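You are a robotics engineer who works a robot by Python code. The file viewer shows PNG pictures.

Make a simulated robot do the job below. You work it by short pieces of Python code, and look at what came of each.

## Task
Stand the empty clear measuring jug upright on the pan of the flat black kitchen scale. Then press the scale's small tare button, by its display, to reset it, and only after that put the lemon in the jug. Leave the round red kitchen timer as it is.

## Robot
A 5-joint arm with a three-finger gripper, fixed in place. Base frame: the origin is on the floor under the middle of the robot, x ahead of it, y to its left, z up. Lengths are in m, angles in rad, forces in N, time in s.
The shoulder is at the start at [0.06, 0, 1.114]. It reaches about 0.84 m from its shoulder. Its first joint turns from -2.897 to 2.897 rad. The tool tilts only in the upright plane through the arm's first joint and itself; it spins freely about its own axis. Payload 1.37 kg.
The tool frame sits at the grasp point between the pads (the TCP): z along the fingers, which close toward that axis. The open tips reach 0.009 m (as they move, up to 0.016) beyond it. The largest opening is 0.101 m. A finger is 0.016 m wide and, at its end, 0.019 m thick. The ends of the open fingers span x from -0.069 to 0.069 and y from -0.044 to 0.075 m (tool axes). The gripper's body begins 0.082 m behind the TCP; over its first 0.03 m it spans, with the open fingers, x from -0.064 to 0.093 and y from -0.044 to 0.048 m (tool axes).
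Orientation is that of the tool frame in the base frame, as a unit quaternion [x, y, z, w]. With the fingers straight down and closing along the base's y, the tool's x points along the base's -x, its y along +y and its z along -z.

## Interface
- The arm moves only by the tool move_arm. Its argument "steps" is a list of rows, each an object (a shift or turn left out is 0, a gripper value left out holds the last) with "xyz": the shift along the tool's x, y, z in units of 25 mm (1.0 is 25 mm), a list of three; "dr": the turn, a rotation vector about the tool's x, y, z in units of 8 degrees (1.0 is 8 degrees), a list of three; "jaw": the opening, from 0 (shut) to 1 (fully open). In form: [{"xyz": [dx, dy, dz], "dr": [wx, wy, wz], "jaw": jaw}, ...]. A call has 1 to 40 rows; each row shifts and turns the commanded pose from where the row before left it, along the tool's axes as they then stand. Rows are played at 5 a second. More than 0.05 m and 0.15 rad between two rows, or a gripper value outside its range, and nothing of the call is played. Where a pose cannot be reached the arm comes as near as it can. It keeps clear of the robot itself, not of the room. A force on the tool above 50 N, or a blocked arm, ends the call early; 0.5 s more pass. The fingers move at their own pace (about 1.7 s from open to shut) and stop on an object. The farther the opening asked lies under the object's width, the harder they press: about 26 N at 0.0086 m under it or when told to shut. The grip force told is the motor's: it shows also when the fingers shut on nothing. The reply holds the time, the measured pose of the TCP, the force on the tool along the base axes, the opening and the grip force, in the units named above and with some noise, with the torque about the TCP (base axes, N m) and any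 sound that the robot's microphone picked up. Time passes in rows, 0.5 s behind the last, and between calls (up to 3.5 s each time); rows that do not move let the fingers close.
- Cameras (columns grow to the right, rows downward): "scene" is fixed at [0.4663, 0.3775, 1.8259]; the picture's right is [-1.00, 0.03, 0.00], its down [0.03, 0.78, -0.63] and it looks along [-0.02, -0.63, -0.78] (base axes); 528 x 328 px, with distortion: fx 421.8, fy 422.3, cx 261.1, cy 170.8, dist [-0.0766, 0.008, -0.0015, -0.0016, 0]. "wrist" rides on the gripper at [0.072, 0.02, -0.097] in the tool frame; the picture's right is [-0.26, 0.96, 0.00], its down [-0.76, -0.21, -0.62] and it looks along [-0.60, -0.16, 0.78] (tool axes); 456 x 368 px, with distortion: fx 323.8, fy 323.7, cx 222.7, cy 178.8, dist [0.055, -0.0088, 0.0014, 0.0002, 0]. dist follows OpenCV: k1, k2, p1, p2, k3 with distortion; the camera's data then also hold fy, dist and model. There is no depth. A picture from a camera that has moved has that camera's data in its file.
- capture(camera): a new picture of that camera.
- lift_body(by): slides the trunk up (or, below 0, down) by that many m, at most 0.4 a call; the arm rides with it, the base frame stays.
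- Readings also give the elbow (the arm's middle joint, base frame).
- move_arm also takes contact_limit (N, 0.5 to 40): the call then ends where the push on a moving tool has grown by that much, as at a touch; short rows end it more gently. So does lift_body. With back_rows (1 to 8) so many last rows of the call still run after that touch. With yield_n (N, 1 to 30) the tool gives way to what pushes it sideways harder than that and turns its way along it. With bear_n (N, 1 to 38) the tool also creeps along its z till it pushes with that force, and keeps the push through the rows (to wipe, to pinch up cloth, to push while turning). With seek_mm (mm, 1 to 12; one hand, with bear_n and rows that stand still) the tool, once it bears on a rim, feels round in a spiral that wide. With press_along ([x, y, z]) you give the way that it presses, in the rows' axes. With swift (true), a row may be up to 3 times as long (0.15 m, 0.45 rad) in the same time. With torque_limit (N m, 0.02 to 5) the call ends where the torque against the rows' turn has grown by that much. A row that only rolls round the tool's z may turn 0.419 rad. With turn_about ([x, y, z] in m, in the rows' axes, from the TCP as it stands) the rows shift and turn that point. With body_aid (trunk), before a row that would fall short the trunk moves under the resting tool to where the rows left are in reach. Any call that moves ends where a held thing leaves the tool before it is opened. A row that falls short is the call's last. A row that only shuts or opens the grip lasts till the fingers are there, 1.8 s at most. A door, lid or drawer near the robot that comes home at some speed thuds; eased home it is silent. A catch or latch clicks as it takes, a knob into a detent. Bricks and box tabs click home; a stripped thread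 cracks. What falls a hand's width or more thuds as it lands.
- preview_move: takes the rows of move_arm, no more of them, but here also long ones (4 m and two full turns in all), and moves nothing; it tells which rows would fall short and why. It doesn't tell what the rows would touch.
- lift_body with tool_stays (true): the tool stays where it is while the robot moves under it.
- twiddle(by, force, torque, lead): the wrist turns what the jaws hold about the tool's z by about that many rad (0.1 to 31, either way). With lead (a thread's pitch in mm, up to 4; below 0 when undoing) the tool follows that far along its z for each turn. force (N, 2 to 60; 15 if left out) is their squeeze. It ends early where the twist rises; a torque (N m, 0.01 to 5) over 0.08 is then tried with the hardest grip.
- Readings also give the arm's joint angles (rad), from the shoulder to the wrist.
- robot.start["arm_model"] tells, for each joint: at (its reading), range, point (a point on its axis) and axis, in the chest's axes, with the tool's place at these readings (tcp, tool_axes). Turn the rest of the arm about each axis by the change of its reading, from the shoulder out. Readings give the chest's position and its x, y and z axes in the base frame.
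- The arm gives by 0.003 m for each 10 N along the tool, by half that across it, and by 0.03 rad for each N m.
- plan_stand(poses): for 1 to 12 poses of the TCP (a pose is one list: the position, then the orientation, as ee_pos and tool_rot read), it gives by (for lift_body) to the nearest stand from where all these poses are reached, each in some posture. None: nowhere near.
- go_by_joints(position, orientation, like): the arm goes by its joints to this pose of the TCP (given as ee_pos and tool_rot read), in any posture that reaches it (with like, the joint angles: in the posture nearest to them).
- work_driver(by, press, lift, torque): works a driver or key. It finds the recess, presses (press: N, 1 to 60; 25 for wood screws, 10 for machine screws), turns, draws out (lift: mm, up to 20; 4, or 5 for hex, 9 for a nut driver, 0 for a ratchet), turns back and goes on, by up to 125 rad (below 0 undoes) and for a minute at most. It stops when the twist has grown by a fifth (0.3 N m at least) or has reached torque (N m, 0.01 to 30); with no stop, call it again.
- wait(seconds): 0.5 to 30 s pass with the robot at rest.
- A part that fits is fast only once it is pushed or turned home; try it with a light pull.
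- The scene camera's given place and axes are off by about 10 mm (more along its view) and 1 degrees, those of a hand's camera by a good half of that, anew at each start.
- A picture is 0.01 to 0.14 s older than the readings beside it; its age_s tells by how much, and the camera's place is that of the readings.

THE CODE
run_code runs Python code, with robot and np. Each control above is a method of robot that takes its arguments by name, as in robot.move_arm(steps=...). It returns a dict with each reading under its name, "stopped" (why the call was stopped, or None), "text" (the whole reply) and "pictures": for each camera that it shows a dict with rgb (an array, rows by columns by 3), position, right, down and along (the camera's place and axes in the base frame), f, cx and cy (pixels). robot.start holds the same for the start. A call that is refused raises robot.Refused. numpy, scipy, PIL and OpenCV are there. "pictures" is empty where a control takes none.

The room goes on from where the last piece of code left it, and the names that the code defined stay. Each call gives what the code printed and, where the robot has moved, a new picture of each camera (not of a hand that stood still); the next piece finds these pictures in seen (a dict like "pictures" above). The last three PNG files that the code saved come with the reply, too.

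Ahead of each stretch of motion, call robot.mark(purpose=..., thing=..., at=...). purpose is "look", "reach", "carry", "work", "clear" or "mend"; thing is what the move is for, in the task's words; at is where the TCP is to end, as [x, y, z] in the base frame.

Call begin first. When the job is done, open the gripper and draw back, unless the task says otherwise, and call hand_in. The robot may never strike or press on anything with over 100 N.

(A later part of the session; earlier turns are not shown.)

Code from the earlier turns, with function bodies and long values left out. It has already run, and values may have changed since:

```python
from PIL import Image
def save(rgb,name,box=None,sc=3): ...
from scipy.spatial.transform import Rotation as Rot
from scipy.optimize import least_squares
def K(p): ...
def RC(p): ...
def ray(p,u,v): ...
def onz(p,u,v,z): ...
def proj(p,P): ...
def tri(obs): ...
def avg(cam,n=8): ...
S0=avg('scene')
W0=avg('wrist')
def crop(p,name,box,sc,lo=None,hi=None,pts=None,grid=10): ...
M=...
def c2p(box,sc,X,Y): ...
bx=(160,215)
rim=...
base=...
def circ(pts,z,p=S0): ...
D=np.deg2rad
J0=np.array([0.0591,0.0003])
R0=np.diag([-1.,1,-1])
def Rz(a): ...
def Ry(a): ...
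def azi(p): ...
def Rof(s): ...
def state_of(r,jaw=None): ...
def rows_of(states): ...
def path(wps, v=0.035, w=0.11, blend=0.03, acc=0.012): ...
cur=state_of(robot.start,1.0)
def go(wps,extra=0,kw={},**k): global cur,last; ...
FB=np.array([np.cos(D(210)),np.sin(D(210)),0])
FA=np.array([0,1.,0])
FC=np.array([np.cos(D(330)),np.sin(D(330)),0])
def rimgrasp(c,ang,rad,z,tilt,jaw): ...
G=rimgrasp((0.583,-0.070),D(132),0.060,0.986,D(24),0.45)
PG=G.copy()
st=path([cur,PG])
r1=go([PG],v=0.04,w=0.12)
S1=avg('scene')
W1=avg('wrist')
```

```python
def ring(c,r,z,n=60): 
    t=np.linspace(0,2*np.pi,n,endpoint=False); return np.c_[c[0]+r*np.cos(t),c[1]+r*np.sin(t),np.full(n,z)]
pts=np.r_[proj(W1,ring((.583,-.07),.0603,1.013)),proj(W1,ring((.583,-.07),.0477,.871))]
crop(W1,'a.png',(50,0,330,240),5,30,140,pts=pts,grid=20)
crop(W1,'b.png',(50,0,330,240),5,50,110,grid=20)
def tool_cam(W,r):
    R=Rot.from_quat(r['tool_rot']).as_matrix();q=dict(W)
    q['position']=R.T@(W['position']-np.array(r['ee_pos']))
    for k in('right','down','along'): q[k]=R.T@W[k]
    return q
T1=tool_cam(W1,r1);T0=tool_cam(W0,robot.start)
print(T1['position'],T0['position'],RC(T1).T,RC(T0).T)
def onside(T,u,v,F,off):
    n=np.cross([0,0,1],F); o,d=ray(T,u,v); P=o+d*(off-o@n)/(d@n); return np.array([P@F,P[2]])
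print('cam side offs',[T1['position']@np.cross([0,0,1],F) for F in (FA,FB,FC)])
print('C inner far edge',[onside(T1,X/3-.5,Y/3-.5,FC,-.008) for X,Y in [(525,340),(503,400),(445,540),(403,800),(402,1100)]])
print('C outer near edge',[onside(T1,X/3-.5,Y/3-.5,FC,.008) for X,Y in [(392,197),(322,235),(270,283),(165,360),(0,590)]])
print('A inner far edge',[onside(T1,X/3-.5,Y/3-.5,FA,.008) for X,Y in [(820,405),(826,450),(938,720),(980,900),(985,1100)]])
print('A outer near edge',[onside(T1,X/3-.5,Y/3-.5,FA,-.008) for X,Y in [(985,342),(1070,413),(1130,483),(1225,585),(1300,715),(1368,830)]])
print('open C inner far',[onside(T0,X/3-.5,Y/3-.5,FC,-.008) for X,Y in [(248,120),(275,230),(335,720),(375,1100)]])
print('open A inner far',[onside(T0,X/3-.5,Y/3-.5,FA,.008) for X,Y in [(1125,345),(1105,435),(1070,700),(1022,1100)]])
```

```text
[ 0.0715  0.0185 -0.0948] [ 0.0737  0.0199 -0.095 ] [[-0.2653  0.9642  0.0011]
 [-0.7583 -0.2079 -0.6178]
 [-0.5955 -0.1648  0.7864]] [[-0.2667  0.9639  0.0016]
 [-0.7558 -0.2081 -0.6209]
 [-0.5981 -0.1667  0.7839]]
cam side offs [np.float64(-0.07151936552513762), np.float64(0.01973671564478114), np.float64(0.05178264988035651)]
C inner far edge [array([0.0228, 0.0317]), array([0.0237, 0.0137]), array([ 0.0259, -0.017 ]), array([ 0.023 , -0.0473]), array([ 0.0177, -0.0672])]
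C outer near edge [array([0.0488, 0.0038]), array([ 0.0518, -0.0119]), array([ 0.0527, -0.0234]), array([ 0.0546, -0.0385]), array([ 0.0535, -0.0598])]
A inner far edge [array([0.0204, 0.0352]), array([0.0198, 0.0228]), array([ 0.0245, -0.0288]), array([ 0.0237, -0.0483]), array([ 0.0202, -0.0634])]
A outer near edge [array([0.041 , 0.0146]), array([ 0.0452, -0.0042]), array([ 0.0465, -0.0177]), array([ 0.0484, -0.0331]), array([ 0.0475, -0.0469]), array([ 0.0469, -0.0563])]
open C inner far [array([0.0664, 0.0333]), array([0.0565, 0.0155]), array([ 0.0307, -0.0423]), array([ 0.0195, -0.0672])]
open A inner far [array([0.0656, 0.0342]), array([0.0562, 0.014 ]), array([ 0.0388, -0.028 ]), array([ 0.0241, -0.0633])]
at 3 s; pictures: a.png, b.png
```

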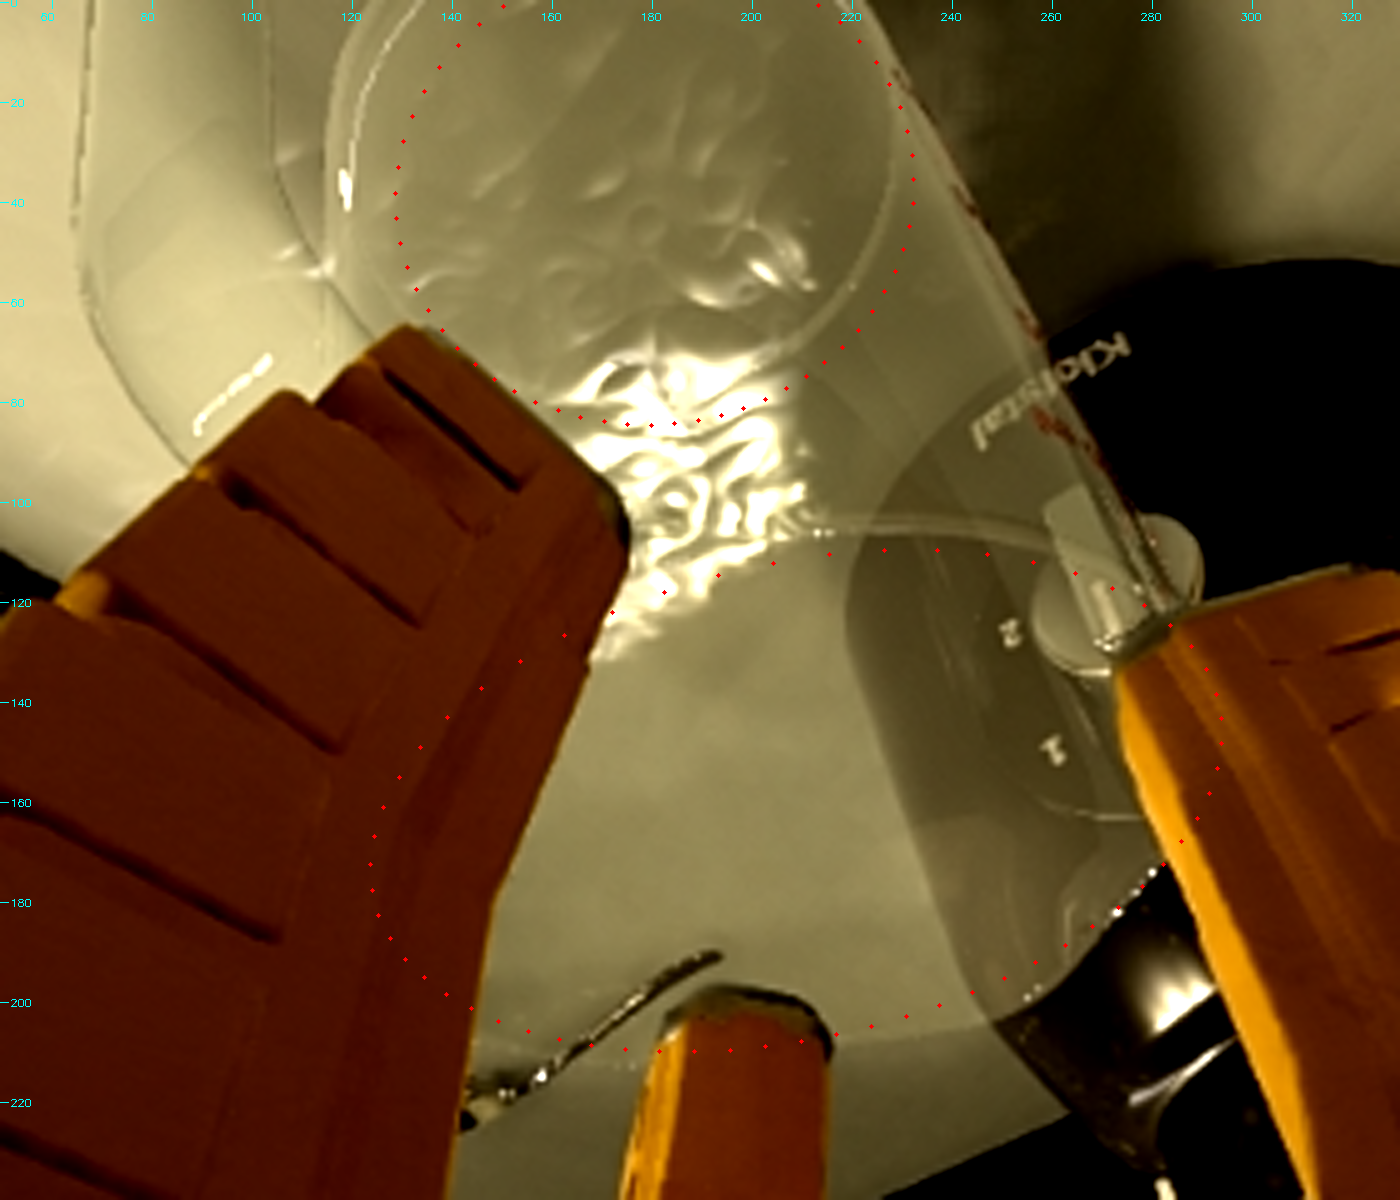

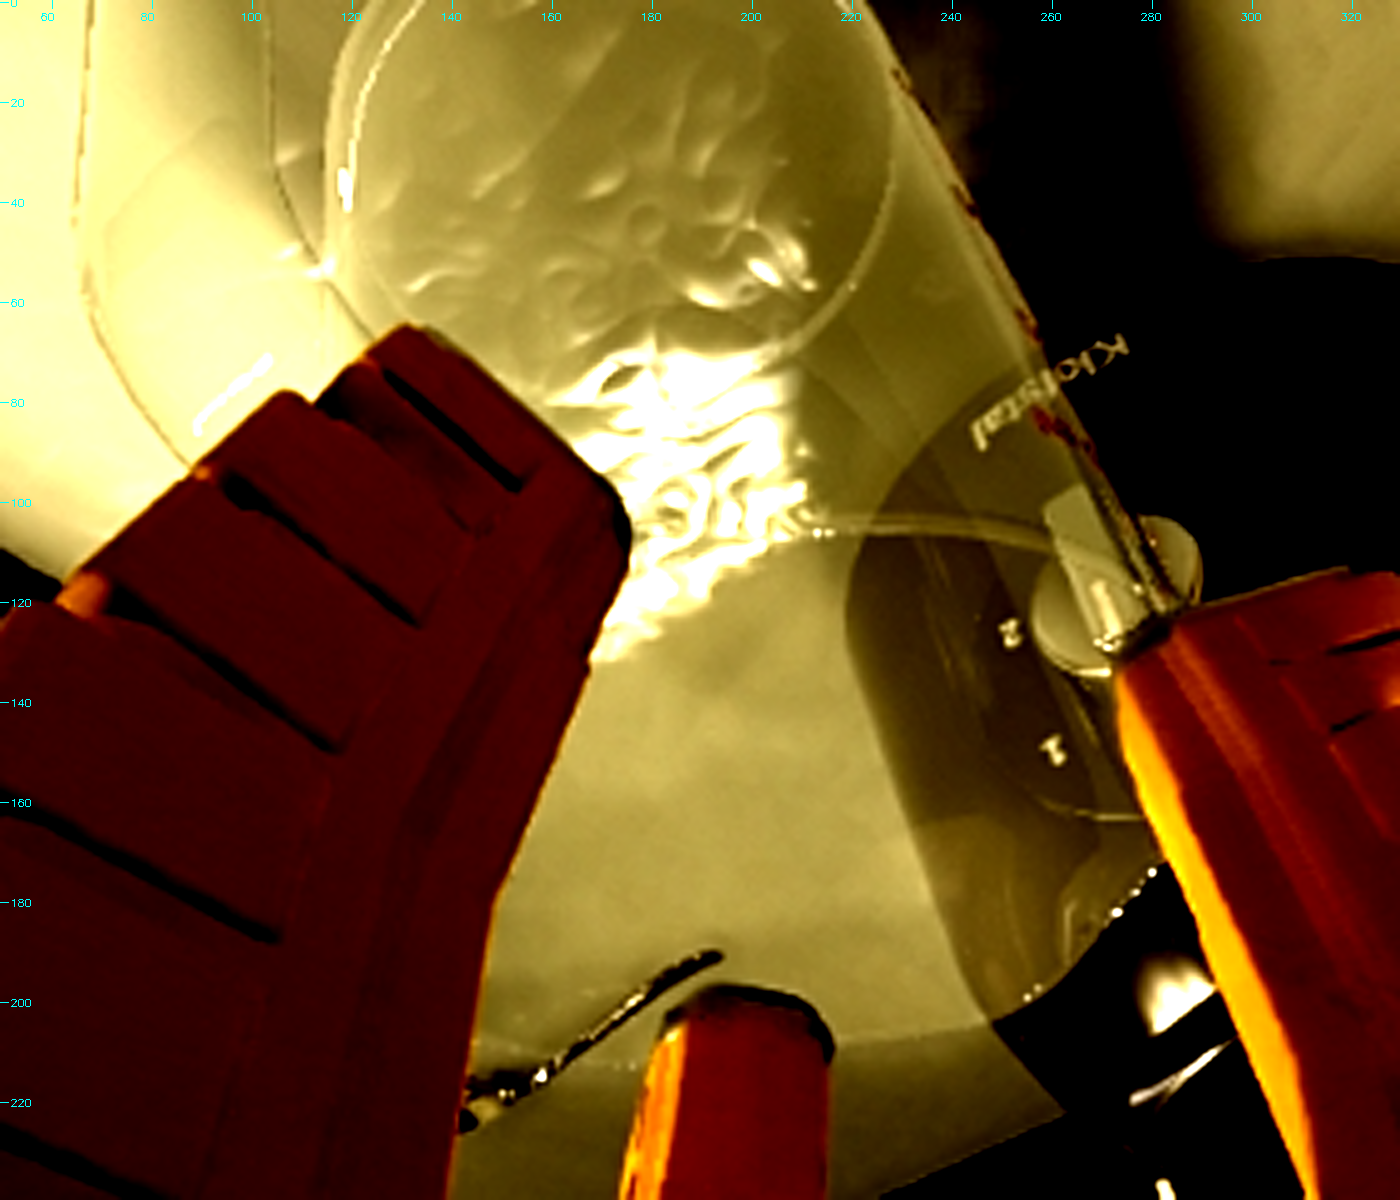

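```python
def adj(p,x):
    q=dict(p);R=RC(p)
    U,_,Vt=np.linalg.svd(R);R=U@Vt
    q['position']=np.array(p['position'])+R@x[:3]
    R2=R@Rot.from_rotvec(x[3:6]).as_matrix()
    q['right'],q['down'],q['along']=R2.T; return q
CAM={'S':S0,'W0':W0,'W1':W1}
OBS={k:[('S',*a),('W0',*b)] for k,(a,b) in M.items()}
b5=(50,0)
OBS['spoonend']=[('W0',990/3-.5,807/3-.5),('W1',*c2p(b5,5,720,956))]
RIM=[('S',*q) for q in rim]+[('W1',*c2p(b5,5,*q)) for q in [(830,515),(900,513),(980,521),(1040,535),(480,1042),(630,1068),(860,1042),(980,1022),(1030,997),(1117,912),(1153,872)]]
BASE=[('S',*q) for q in base[:7]]+[('W1',*c2p(b5,5,*q)) for q in [(893,130),(888,210),(852,287),(790,345),(740,372),(365,250),(395,300),(348,170)]]
def ba(verbose=True):
    names=list(OBS)
    X0=np.concatenate([tri([(CAM[c],u,v) for c,u,v in OBS[k]])[0] for k in names])
    wn=[c for c in CAM if c[0]=='W']
    x0=np.r_[np.zeros(12),.583,-.07,1.013,.06,.0477,.866,.882,np.zeros(6*len(wn)),X0]
    o=19+6*len(wn)
    def cams(x):
        C={'S':adj(S0,x[:6])}
        for i,c in enumerate(wn): C[c]=adj(CAM[c],x[6:12]+x[19+6*i:25+6*i])
        return C
    def f(x):
        C=cams(x);r=[x[:3]/[.007,.007,.012],x[3:6]/D(.7),x[6:9]/.004,x[9:12]/D(.4),(x[19:o].reshape(-1,6)/[.0007,.0007,.0007,.002,.002,.002]).ravel()]
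        for i,k in enumerate(names):
            P=x[o+3*i:o+3+3*i]
            for c,u,v in OBS[k]: r.append((proj(C[c],P)[0]-[u,v])/(.5 if k[:4]=='disp' else .9))
            if k[0]=='t': r.append([(P[2]-x[17])/.0007])
            if k[:4]=='disp': r.append([(P[2]-x[18])/.0003])
        for c,u,v in RIM: r.append([(np.linalg.norm(onz(C[c],u,v,x[14])[:2]-x[12:14])-x[15])/.0012])
        for c,u,v in BASE: r.append([(np.linalg.norm(onz(C[c],u,v,x[17]+.004)[:2]-x[12:14])-x[16])/.0015])
        return np.concatenate(r)
    s=least_squares(f,x0,loss='soft_l1',x_scale=.01);x=s.x
    sd=np.sqrt(np.diag(np.linalg.inv(s.jac.T@s.jac)))
    P={k:x[o+3*i:o+3+3*i] for i,k in enumerate(names)}
    if verbose:
        print('cost',s.cost,'scene',x[:6],'wrist',x[6:12]);print('jug cx cy zr rr rb, counter, scale',x[12:19],sd[12:19])
        for i,k in enumerate(names): print(k,P[k],sd[o+3*i:o+3+3*i])
    return x,cams(x),P
xb,C,P=ba()
```

```text
cost 18.201369829818027 scene [ 0.0065 -0.0031 -0.0056 -0.0043  0.0062 -0.0041] wrist [0.0013 0.0001 0.0026 0.008  0.0066 0.0027]
jug cx cy zr rr rb, counter, scale [ 0.5694 -0.063   1.0209  0.0598  0.0476  0.8744  0.8913] [0.0043 0.0048 0.0054 0.0008 0.0014 0.0084 0.0071]
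disp_a [ 0.3996 -0.3247  0.8913] [0.0044 0.0059 0.0071]
disp_b [ 0.4252 -0.3247  0.8913] [0.0044 0.0059 0.0071]
disp_c [ 0.4245 -0.2631  0.8913] [0.0044 0.0058 0.0071]
disp_d [ 0.3992 -0.263   0.8913] [0.0044 0.0057 0.0071]
button [ 0.4115 -0.3493  0.894 ] [0.0048 0.0061 0.008 ]
lemon [ 0.3868 -0.443   0.9003] [0.0049 0.0066 0.0084]
ltip [ 0.4296 -0.4219  0.901 ] [0.0049 0.0066 0.0082]
t1 [ 0.6206 -0.3998  0.8745] [0.0052 0.0076 0.0084]
t2 [ 0.6745 -0.3938  0.8744] [0.0054 0.0077 0.0084]
t3 [ 0.6814 -0.4393  0.8743] [0.0056 0.0081 0.0084]
t4 [ 0.619  -0.5032  0.8744] [0.0053 0.0085 0.0084]
t5 [ 0.6817 -0.4673  0.8744] [0.0056 0.0084 0.0084]
t6 [ 0.6269 -0.4454  0.8745] [0.0053 0.008  0.0084]
spoonend [ 0.8013 -0.2163  0.874 ] [0.0066 0.0075 0.0089]
at 3 s; pictures: none, as the robot has not moved
```

```python
AM=robot.start['arm_model']
def fk(r):
    q=np.array(r['joint angles'])-np.array(AM['at']);Rc=np.array(r['chest axes']).T;pc=np.array(r['chest position'])
    R=np.eye(3);t=np.zeros(3);out={}
    for i in range(7):
        a=np.array(AM['axis'][i]);p=np.array(AM['point'][i])
        if np.linalg.norm(a)<.5: continue
        out[i]=(Rc@(R@p+t)+pc,Rc@R@a)
        Ri=Rot.from_rotvec(a/np.linalg.norm(a)*q[i]).as_matrix(); t=t+R@(p-Ri@p); R=R@Ri
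    out['tcp']=Rc@(R@np.array(AM['tcp'])+t)+pc
    return out
print(fk(robot.start),fk(r1),sep='\n')
def tile(items,name,sc=8,h=32):
    ims=[]
    for p,u,v in items:
        crop(p,'t.png',(u-h,v-h,u+h,v+h),sc,0,170);ims.append(np.array(Image.open('t.png')))
    while len(ims)%3: ims.append(ims[0]*0)
    Image.fromarray(np.vstack([np.hstack(ims[i:i+3]) for i in range(0,len(ims),3)])).save(name)
    import os; os.remove('t.png')
tile([(S0,486,91),(S0,436,252),(S1,284,202),(S1,463,151),(S1,463,268)],'a.png')
```

```text
{0: (array([0.0592, 0.0003, 0.9591]), array([ 0.,  0., -1.])), 1: (array([0.0593, 0.0003, 1.1154]), array([0.9409, 0.339 , 0.    ])), 3: (array([ 0.0847, -0.0705,  1.4465]), array([0.9409, 0.339 , 0.    ])), 5: (array([ 0.1728, -0.3149,  1.5014]), array([0.9409, 0.339 , 0.    ])), 6: (array([ 0.1728, -0.3148,  1.4314]), array([-0.0005,  0.0014, -1.    ])), 'tcp': array([ 0.1727, -0.3146,  1.2665])}
{0: (array([0.0614, 0.0007, 0.9585]), array([-0.0007, -0.0007, -1.    ])), 1: (array([0.0616, 0.0009, 1.1148]), array([ 0.0559,  0.9985, -0.0007])), 3: (array([ 0.1851, -0.0059,  1.431 ]), array([ 0.0559,  0.9985, -0.0007])), 5: (array([ 0.4102, -0.0186,  1.2908]), array([ 0.0559,  0.9985, -0.0007])), 6: (array([ 0.4384, -0.0202,  1.2267]), array([ 0.4015, -0.0231, -0.9156])), 'tcp': array([ 0.5045, -0.024 ,  1.0757])}
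at 3 s; pictures: a.png
```

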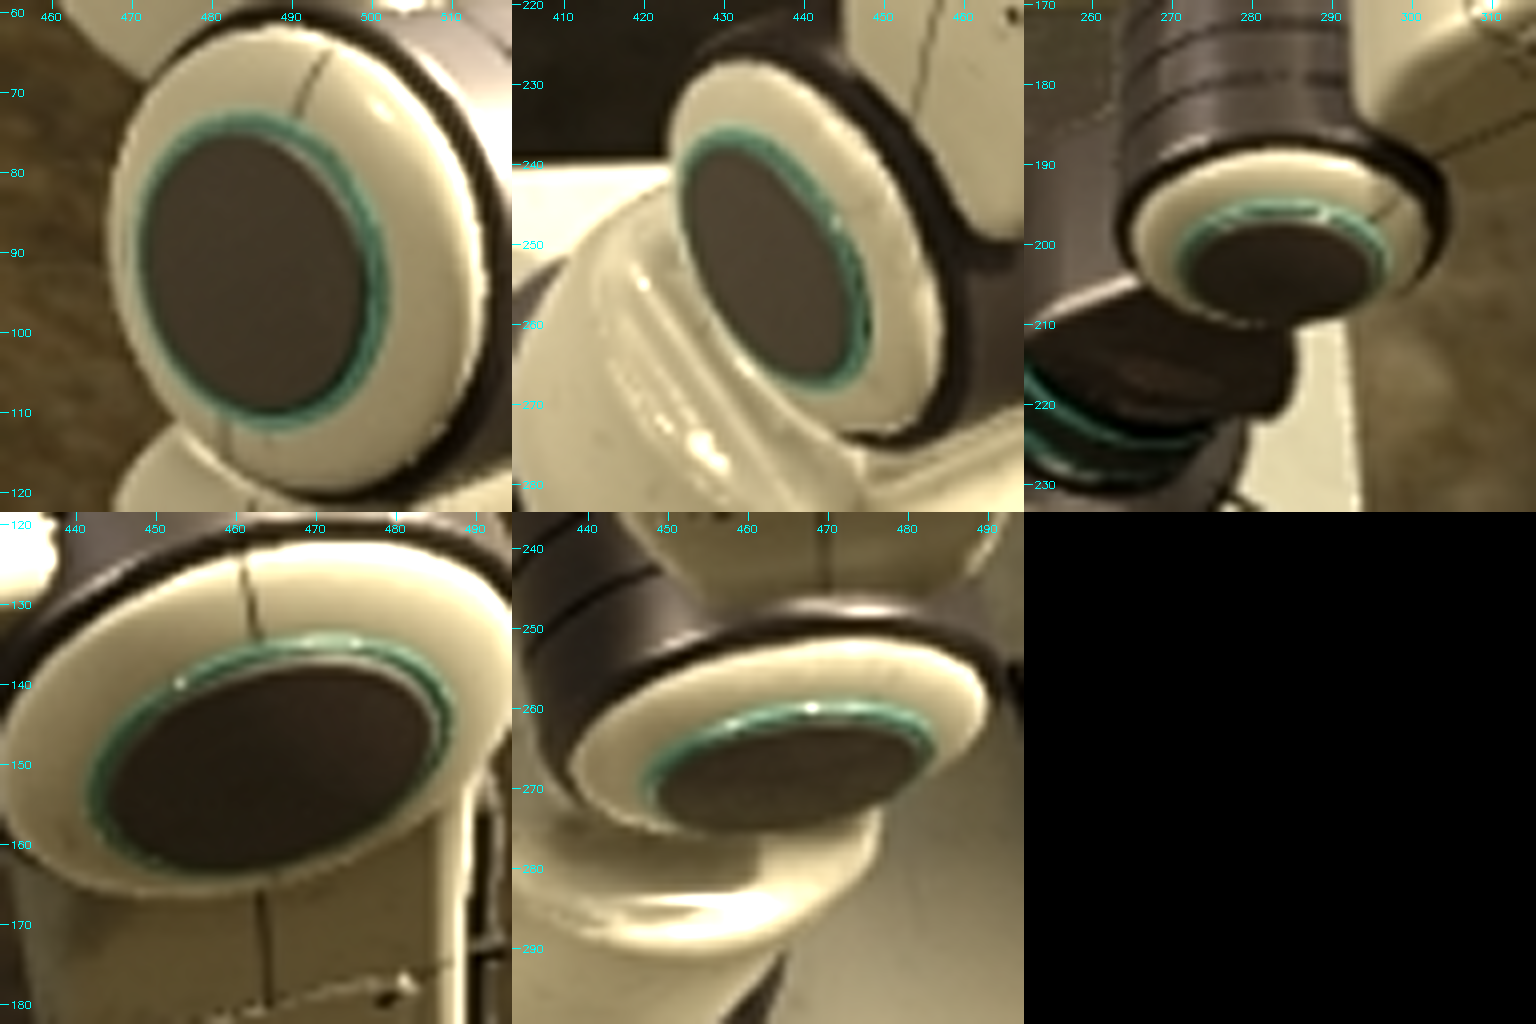

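```python
DISC=[(fk(robot.start),3,485.4,92.6),(fk(robot.start),1,435.1,252.4),(fk(r1),5,283.6,203.4),(fk(r1),3,464.1,150.6),(fk(r1),1,465.1,268.7)]
TN=dict(W1);TN['position']=(T0['position']+T1['position'])/2
for k in('right','down','along'):TN[k]=(T0[k]+T1[k])/2
g3=lambda X,Y:(X/3-.5,Y/3-.5)
FING=[[(FC,1,*g3(*c)),(FA,-1,*g3(*a))] for c,a in zip([(392,197),(322,235),(270,283),(165,360)],[(985,342),(1070,413),(1130,483),(1225,585)])]
FING.append([(FC,-1,*g3(525,340)),(FA,1,*g3(820,405)),(FB,1,*g3(560,620)),(FB,-1,*g3(643,622))])
FING.append([(FC,-1,*g3(248,120)),(FA,1,*g3(1125,345)),(FB,1,*g3(526,782)),(FB,-1,*g3(595,792))])
def ba(verbose=True):
    names=list(OBS)
    X0=np.concatenate([tri([(CAM[c],u,v) for c,u,v in OBS[k]])[0] for k in names])
    wn=[c for c in CAM if c[0]=='W']
    F0=np.concatenate([onside(TN,f[0][2],f[0][3],f[0][0],f[0][1]*.008) for f in FING])
    x0=np.r_[np.zeros(12),.583,-.07,1.013,.06,.0477,.866,.882,np.zeros(6*len(wn)),X0,F0,.008,.07,.07,.05]
    o=19+6*len(wn);o2=o+len(X0)
    def cams(x):
        C={'S':adj(S0,x[:6])}
        for i,c in enumerate(wn): C[c]=adj(CAM[c],x[6:12]+x[19+6*i:25+6*i])
        return C
    def cres(c,u,v,cen,r,z):
        Q=onz(c,u,v,z);d=Q[:2]-cen;d/=np.linalg.norm(d);A=np.r_[cen+r*d,z]
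        a,b=proj(c,[A,A+1e-4*np.array([-d[1],d[0],0])]);t=(b-a)/np.linalg.norm(b-a)
        return (u-a[0])*t[1]-(v-a[1])*t[0]
    def f(x):
        C=cams(x);r=[x[:3]/[.007,.007,.012],x[3:6]/D(.7),x[6:9]/.004,x[9:12]/D(.4),(x[19:o].reshape(-1,6)/[.0007,.0007,.0007,.002,.002,.002]).ravel()]
        for i,k in enumerate(names):
            P=x[o+3*i:o+3+3*i]
            for c,u,v in OBS[k]: r.append((proj(C[c],P)[0]-[u,v])/(.5 if k[:4]=='disp' else .9))
            if k[0]=='t': r.append([(P[2]-x[17])/.0007])
            if k[:4]=='disp': r.append([(P[2]-x[18])/.0003])
        for c,u,v in RIM: r.append([cres(C[c],u,v,x[12:14],x[15],x[14])/(.6 if c=='S' else 2)])
        for c,u,v in BASE: r.append([cres(C[c],u,v,x[12:14],x[16],x[17]+.004)/(.6 if c=='S' else 2)])
        T=adj(TN,x[6:12])
        for i,ff in enumerate(FING):
            for F,sg,u,v in ff: r.append((proj(T,F*x[o2+2*i]+[0,0,x[o2+2*i+1]]+sg*x[-4]*np.cross([0,0,1],F))[0]-[u,v])/3)
        r.append([(x[-4]-.0075)/.001])
        for F,j,u,v in DISC: r.append((proj(C['S'],F[j][0]+F[j][1]*x[{1:-3,3:-2,5:-1}[j]])[0]-[u,v])/1.0)
        return np.concatenate(r)
    s=least_squares(f,x0,x_scale=.01);x=s.x
    sd=np.sqrt(np.diag(np.linalg.inv(s.jac.T@s.jac)))
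    P={k:x[o+3*i:o+3+3*i] for i,k in enumerate(names)}
    if verbose:
        print('cost',s.cost,'scene',x[:6],'wrist',x[6:12],sd[6:12]);print('jug cx cy zr rr rb, counter, scale',x[12:19],sd[12:19]);print(x[o2:],s.fun[-2*len(DISC):])
        for i,k in enumerate(names): print(k,P[k],sd[o+3*i:o+3+3*i])
    return x,cams(x),P
xb,C,P=ba()
```

```text
cost 83.33933549257877 scene [ 0.0017 -0.0001 -0.001  -0.0043  0.0102  0.0003] wrist [0.0013 0.0011 0.0025 0.0132 0.0111 0.006 ] [0.0007 0.0026 0.0026 0.0045 0.0052 0.0038]
jug cx cy zr rr rb, counter, scale [ 0.5706 -0.0615  1.021   0.0594  0.0477  0.874   0.8899] [0.0021 0.0018 0.0034 0.0006 0.0011 0.0052 0.0044]
[ 0.0458  0.0228  0.0496  0.003   0.0507 -0.0112  0.0527 -0.0282  0.0258
  0.0189  0.063   0.0179  0.003   0.0565  0.0452  0.0341] [ 0.5061 -0.2725 -0.3023 -0.6232 -0.6561  0.0127 -0.024   0.5454 -0.3422
  0.0691]
disp_a [ 0.4    -0.3223  0.8899] [0.002  0.0026 0.0044]
disp_b [ 0.4256 -0.3223  0.8899] [0.0021 0.0026 0.0044]
disp_c [ 0.4253 -0.2606  0.8899] [0.0021 0.0025 0.0044]
disp_d [ 0.3999 -0.2604  0.8899] [0.002  0.0024 0.0044]
button [ 0.4119 -0.3469  0.8924] [0.0028 0.003  0.0056]
lemon [ 0.3869 -0.4407  0.8985] [0.0029 0.0036 0.0061]
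ltip [ 0.4296 -0.4196  0.8995] [0.003  0.0035 0.0059]
t1 [ 0.6194 -0.3973  0.8741] [0.0035 0.0039 0.0052]
t2 [ 0.6731 -0.3913  0.874 ] [0.0038 0.004  0.0052]
t3 [ 0.6797 -0.4366  0.874 ] [0.0039 0.0042 0.0052]
t4 [ 0.6172 -0.5002  0.874 ] [0.0037 0.0045 0.0052]
t5 [ 0.6798 -0.4645  0.874 ] [0.004  0.0044 0.0052]
t6 [ 0.6254 -0.4427  0.8741] [0.0036 0.0041 0.0052]
spoonend [ 0.802  -0.2136  0.8726] [0.0052 0.0039 0.0055]
at 3 s; pictures: none, as the robot has not moved
```

```python
FING_all=FING; FING=[[FING_all[0][0]]]
xb,C,P=ba()
JC=xb[12:14].copy();ZR=xb[14];RR=xb[15]
pts=np.r_[proj(C['W1'],ring(JC,RR,ZR)),proj(C['W1'],ring(JC,xb[16],xb[17]+.004))]
crop(W1,'a.png',(50,0,330,240),4,30,140,pts=pts,grid=20)
print('handle',[onz(C['S'],*c2p(bx,12,*q),1.008) for q in [(830,372),(830,470),(960,362),(960,465),(1060,440)]])
G=rimgrasp(JC,D(134),RR-0.0022+0.003,ZR-0.032,D(27),0.45)
print(G,np.rad2deg(G[3:5]))
V=G.copy();V[:3]+=np.array([np.cos(D(134))*.004,np.sin(D(134))*.004,.065])
print(path([cur,V,G],v=0.018,acc=.007,blend=.02))
```

```text
cost 11.500573467541772 scene [ 0.0027  0.0019 -0.0032 -0.001   0.0076 -0.0001] wrist [ 0.003  -0.0001  0.0047  0.0048  0.0075  0.0049] [0.003  0.0028 0.0028 0.0048 0.0058 0.0051]
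jug cx cy zr rr rb, counter, scale [ 0.5723 -0.062   1.0211  0.0597  0.0473  0.8764  0.8916] [0.0022 0.0031 0.0045 0.0006 0.0011 0.0065 0.0055]
[0.0445 0.0136 0.0075 0.0564 0.0452 0.0342] [ 0.2695 -0.0895  0.0867 -0.406  -0.2726  0.0049 -0.3257  0.3929 -0.0292
  0.2334]
disp_a [ 0.4022 -0.3231  0.8916] [0.0023 0.0041 0.0056]
disp_b [ 0.4278 -0.3232  0.8916] [0.0024 0.0042 0.0056]
disp_c [ 0.4273 -0.2616  0.8916] [0.0023 0.0039 0.0056]
disp_d [ 0.402  -0.2615  0.8916] [0.0023 0.0039 0.0055]
button [ 0.414  -0.3476  0.8945] [0.003  0.0045 0.0065]
lemon [ 0.389  -0.4409  0.901 ] [0.0032 0.005  0.007 ]
ltip [ 0.4317 -0.42    0.9017] [0.0033 0.005  0.0068]
t1 [ 0.6219 -0.3981  0.8764] [0.0036 0.0056 0.0066]
t2 [ 0.6757 -0.3923  0.8763] [0.0039 0.0057 0.0066]
t3 [ 0.6824 -0.4376  0.8763] [0.004  0.006  0.0066]
t4 [ 0.62   -0.5011  0.8764] [0.0038 0.0063 0.0066]
t5 [ 0.6827 -0.4655  0.8764] [0.0041 0.0062 0.0066]
t6 [ 0.628  -0.4436  0.8764] [0.0037 0.0059 0.0066]
spoonend [ 0.8037 -0.2152  0.8753] [0.0053 0.0054 0.007 ]
handle [array([ 0.5123, -0.0702,  1.008 ]), array([ 0.5122, -0.0503,  1.008 ]), array([ 0.4886, -0.0714,  1.008 ]), array([ 0.4888, -0.0505,  1.008 ]), array([ 0.4707, -0.0549,  1.008 ])]
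[ 0.5303 -0.0184  0.9891  0.4712 -0.273   0.45  ] [ 27.     -15.6417]
[[ 0.5022 -0.0233  1.0774  0.4189 -0.285   0.45  ]
 [ 0.5055 -0.0223  1.0743  0.4257 -0.2834  0.45  ]
 [ 0.5135 -0.0198  1.067   0.4421 -0.2797  0.45  ]
 [ 0.5236 -0.017   1.0541  0.4628 -0.2749  0.45  ]
 [ 0.528  -0.0163  1.0381  0.471  -0.2731  0.45  ]
 [ 0.5289 -0.017   1.0214  0.4712 -0.273   0.45  ]
 [ 0.5296 -0.0177  1.0047  0.4712 -0.273   0.45  ]
 [ 0.5301 -0.0182  0.9937  0.4712 -0.273   0.45  ]
 [ 0.5303 -0.0184  0.9891  0.4712 -0.273   0.45  ]]
at 3 s; pictures: a.png
```

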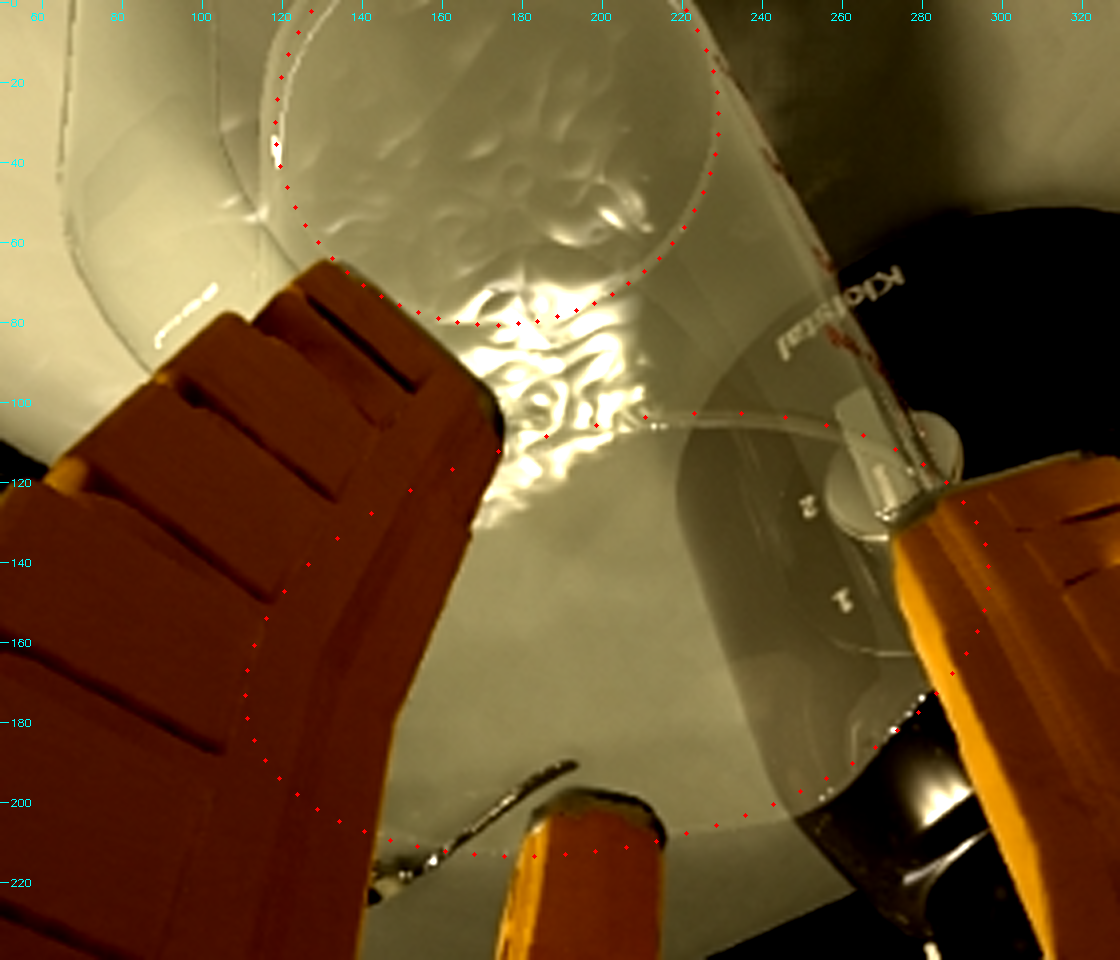

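```python
prof_open=[(.0215,.015),(.0225,0),(.0245,-.025),(.0235,-.048),(.02,-.07)]
prof_shut=[(.003,.007),(.006,0),(.016,-.025),(.021,-.048),(.02,-.07)]
def clear(s,prof):
    R=Rof(s)
    for nm,F in zip('ABC',(FA,FB,FC)):
        out=[]
        for r,z in prof:
            cs=[]
            for w in(-.008,0,.008):
                Q=s[:3]+R@(F*r+[0,0,z]+w*np.cross([0,0,1],F)); ro=RR-(ZR-Q[2])*.068
                d=np.linalg.norm(Q[:2]-JC); cs.append((ro-.003-d) if nm=='B' else d-ro)
            out.append((round(min(cs)*1e3,1),round((Q[2]-ZR)*1e3)))
        print(nm,[(float(a),b) for a,b in out])
G=rimgrasp(JC,D(133),RR-0.0022+0.0055,ZR-0.036,D(27),0.45)
V=G.copy();V[:3]+=np.array([np.cos(D(133))*.007,np.sin(D(133))*.007,.068])
clear(G,prof_open);clear((G+V)/2,prof_open);clear(G,prof_shut)
print([G[:3]+Rof(G)@(FC*r+[0,0,z]-.008*np.cross([0,0,1],FC)) for r,z in [(.045,.015),(.052,-.03),(.048,-.08)]], G[:3]+Rof(G)@[.072,.02,-.097])
print(G)
```

```text
A [(11.0, -43), (13.6, -30), (19.1, -7), (23.3, 13), (27.0, 32)]
B [(14.5, -45), (12.0, -32), (5.3, -9), (-3.8, 11), (-14.8, 30)]
C [(7.6, -60), (13.4, -47), (23.6, -25), (31.2, -4), (36.6, 17)]
A [(12.0, -9), (14.7, 4), (20.3, 27), (24.5, 47), (28.2, 66)]
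B [(13.4, -11), (10.9, 2), (4.4, 25), (-4.6, 45), (-15.5, 64)]
C [(8.6, -26), (14.3, -13), (24.4, 9), (31.9, 30), (37.3, 51)]
A [(-0.7, -38), (2.5, -32), (13.9, -8), (21.9, 13), (27.0, 32)]
B [(-4.8, -44), (-3.5, -37), (-2.3, -11), (-5.9, 11), (-14.8, 30)]
C [(-1.2, -44), (2.6, -39), (17.4, -22), (29.3, -3), (36.6, 17)]
[array([ 0.4981, -0.0328,  0.9527]), array([ 0.4716, -0.0335,  0.9897]), array([ 0.4524, -0.0319,  1.036 ])] [0.4305 0.0276 1.0429]
[ 0.5293 -0.0159  0.9851  0.4712 -0.295   0.45  ]
at 3 s; pictures: none, as the robot has not moved
```

```python
G=rimgrasp(JC,D(133),RR-0.0022+0.004,ZR-0.035,D(27),0.45)
V=G.copy();V[:3]+=np.array([np.cos(D(133))*.007,np.sin(D(133))*.007,.068])
robot.mark(purpose='reach',thing='clear measuring jug',at=G[:3].round(4).tolist())
r2=go([V,G],v=0.016,acc=.006,blend=.02)
S2=avg('scene');W2=avg('wrist')
c=adj(W2,xb[6:12])
crop(W2,'a.png',(0,0,456,368),3,10,150,pts=proj(c,ring(JC,RR,ZR,120)),grid=20)
crop(S2,'b.png',(150,190,310,320),7,20,170,pts=proj(C['S'],np.r_[ring(JC,RR,ZR,24),ring(JC,.05,.877,24)]))
```

```text
9 rows
 clock: 5.7
ee_pos: [0.5312, -0.0163, 0.9842]
tool_rot: [0.162, 0.959, 0.029, 0.23]
contact_force: [0.2, -0.1, -0.3]
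moment: [0.01, -0.03, -0.02]
opening: 0.0451
grip_force: 3.0
joint angles: [0.038, 0.499, 0.0, 2.061, 0.0, 0.11, 0.295]
elbow: [0.2542, -0.0057, 1.3955]
joints allow a turn about the tool's z of: [2.618, -3.316]
trunk travel left (down, up): [-0.513, 0.077]
chest position: [0.0008, 0.0007, 1.1148]
chest axes: [[1.0, 0.0, 0.0], [0.0, 1.0, -0.0006], [0.0, 0.0006, 1.0]]
cmd [ 0.5303 -0.017   0.9861  0.4712 -0.293   0.45  ] 
meas [ 0.5312 -0.0163  0.9842  0.468  -0.2988  0.4465]
at 6 s; pictures: scene, wrist, a.png, b.png
```

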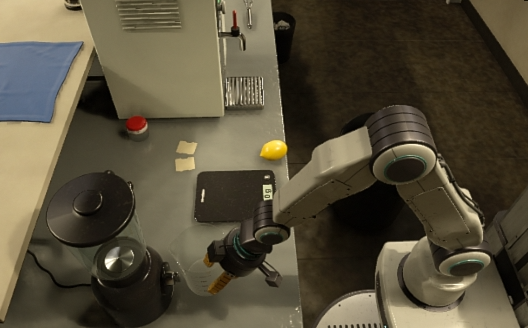

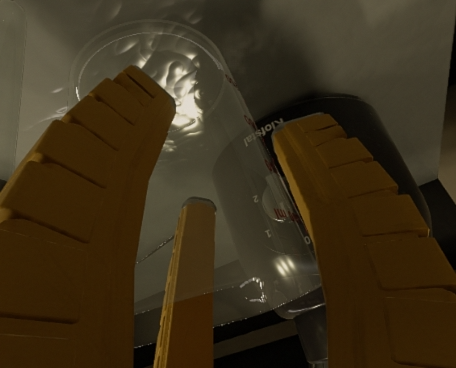

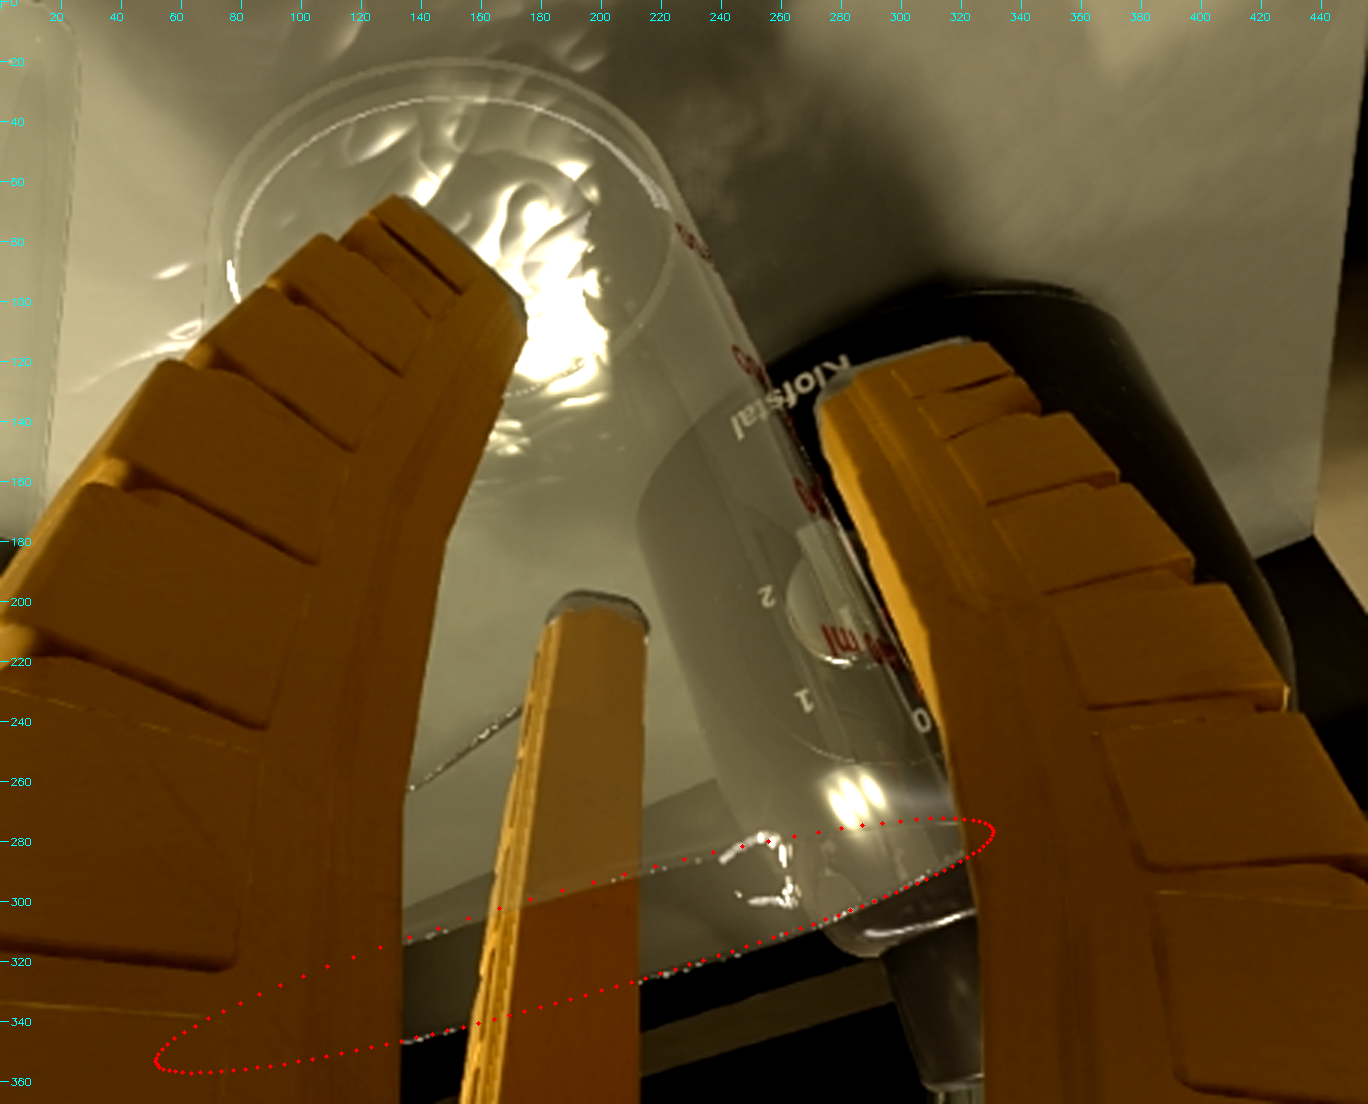

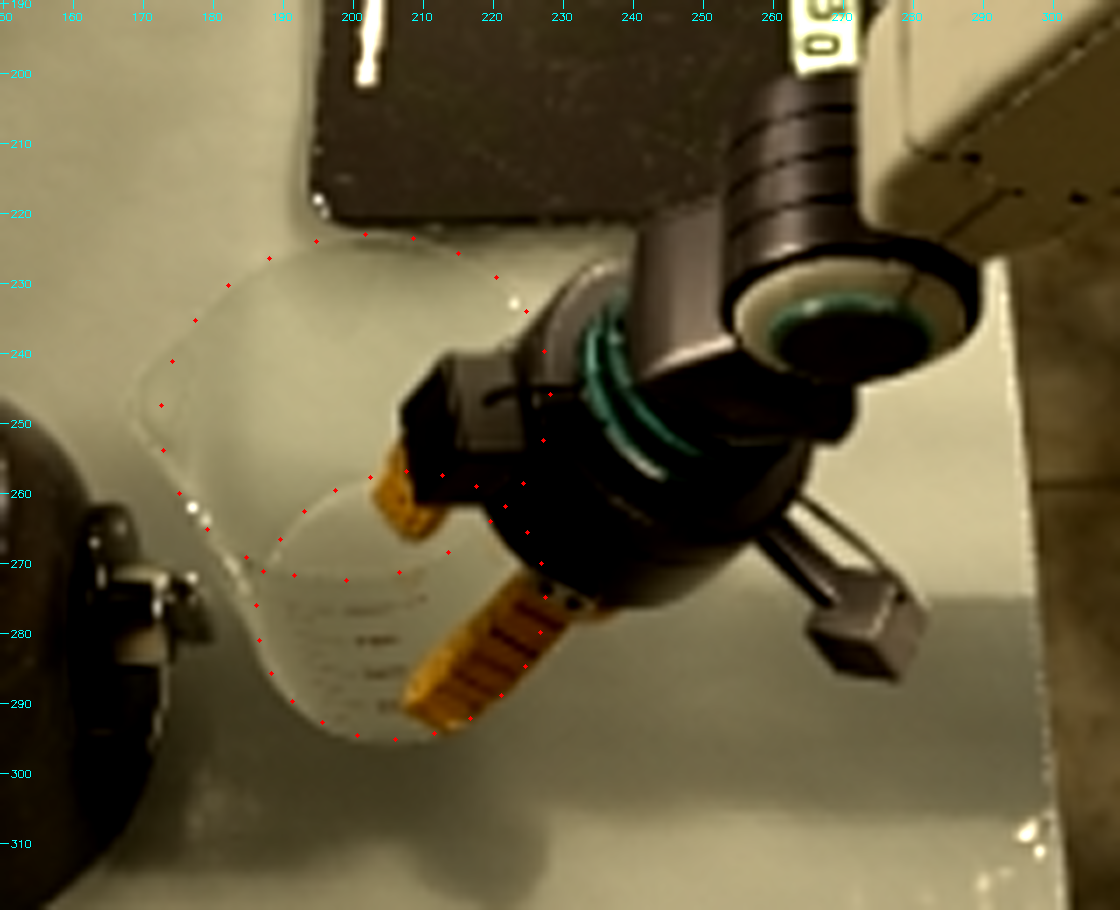

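```python
r3=robot.move_arm(steps=[{'jaw':0.0}]);cur[5]=0;print(r3['text'])
S3=avg('scene',4);W3=avg('wrist',4)
c=adj(W3,xb[6:12])
crop(W3,'a.png',(0,0,456,368),3,10,150,pts=proj(c,np.r_[ring(JC,RR,ZR,120),ring(JC,.05,.877,40)]),grid=20)
crop(S3,'b.png',(150,190,310,320),7,20,170,pts=proj(C['S'],np.r_[ring(JC,RR,ZR,24),ring(JC,.05,.877,24)]))
print('scale corners',[onz(C['S'],u,v,xb[18]) for u,v in [(197,171.3),(273.5,169.3),(278,219),(193.3,220.5)]])
```

```text
clock: 7.4
ee_pos: [0.532, -0.0167, 0.9849]
tool_rot: [0.162, 0.959, 0.03, 0.229]
contact_force: [-0.8, 0.8, 2.4]
mean force: [-0.15, 0.08, 0.43]
moment: [0.1, 0.07, -0.02]
opening: 0.001
grip_force: 25.4
joint angles: [0.037, 0.499, 0.0, 2.058, 0.0, 0.115, 0.297]
elbow: [0.2542, -0.0057, 1.3955]
joints allow a turn about the tool's z of: [2.618, -3.142]
trunk travel left (down, up): [-0.513, 0.077]
chest position: [0.0006, 0.0008, 1.1148]
chest axes: [[1.0, 0.0, 0.0002], [0.0, 1.0, -0.0007], [-0.0002, 0.0007, 1.0]]
scale corners [array([ 0.6113, -0.3749,  0.8916]), array([ 0.3935, -0.3749,  0.8916]), array([ 0.3912, -0.2078,  0.8916]), array([ 0.6119, -0.2107,  0.8916])]
at 7 s; pictures: scene, wrist, a.png, b.png
```

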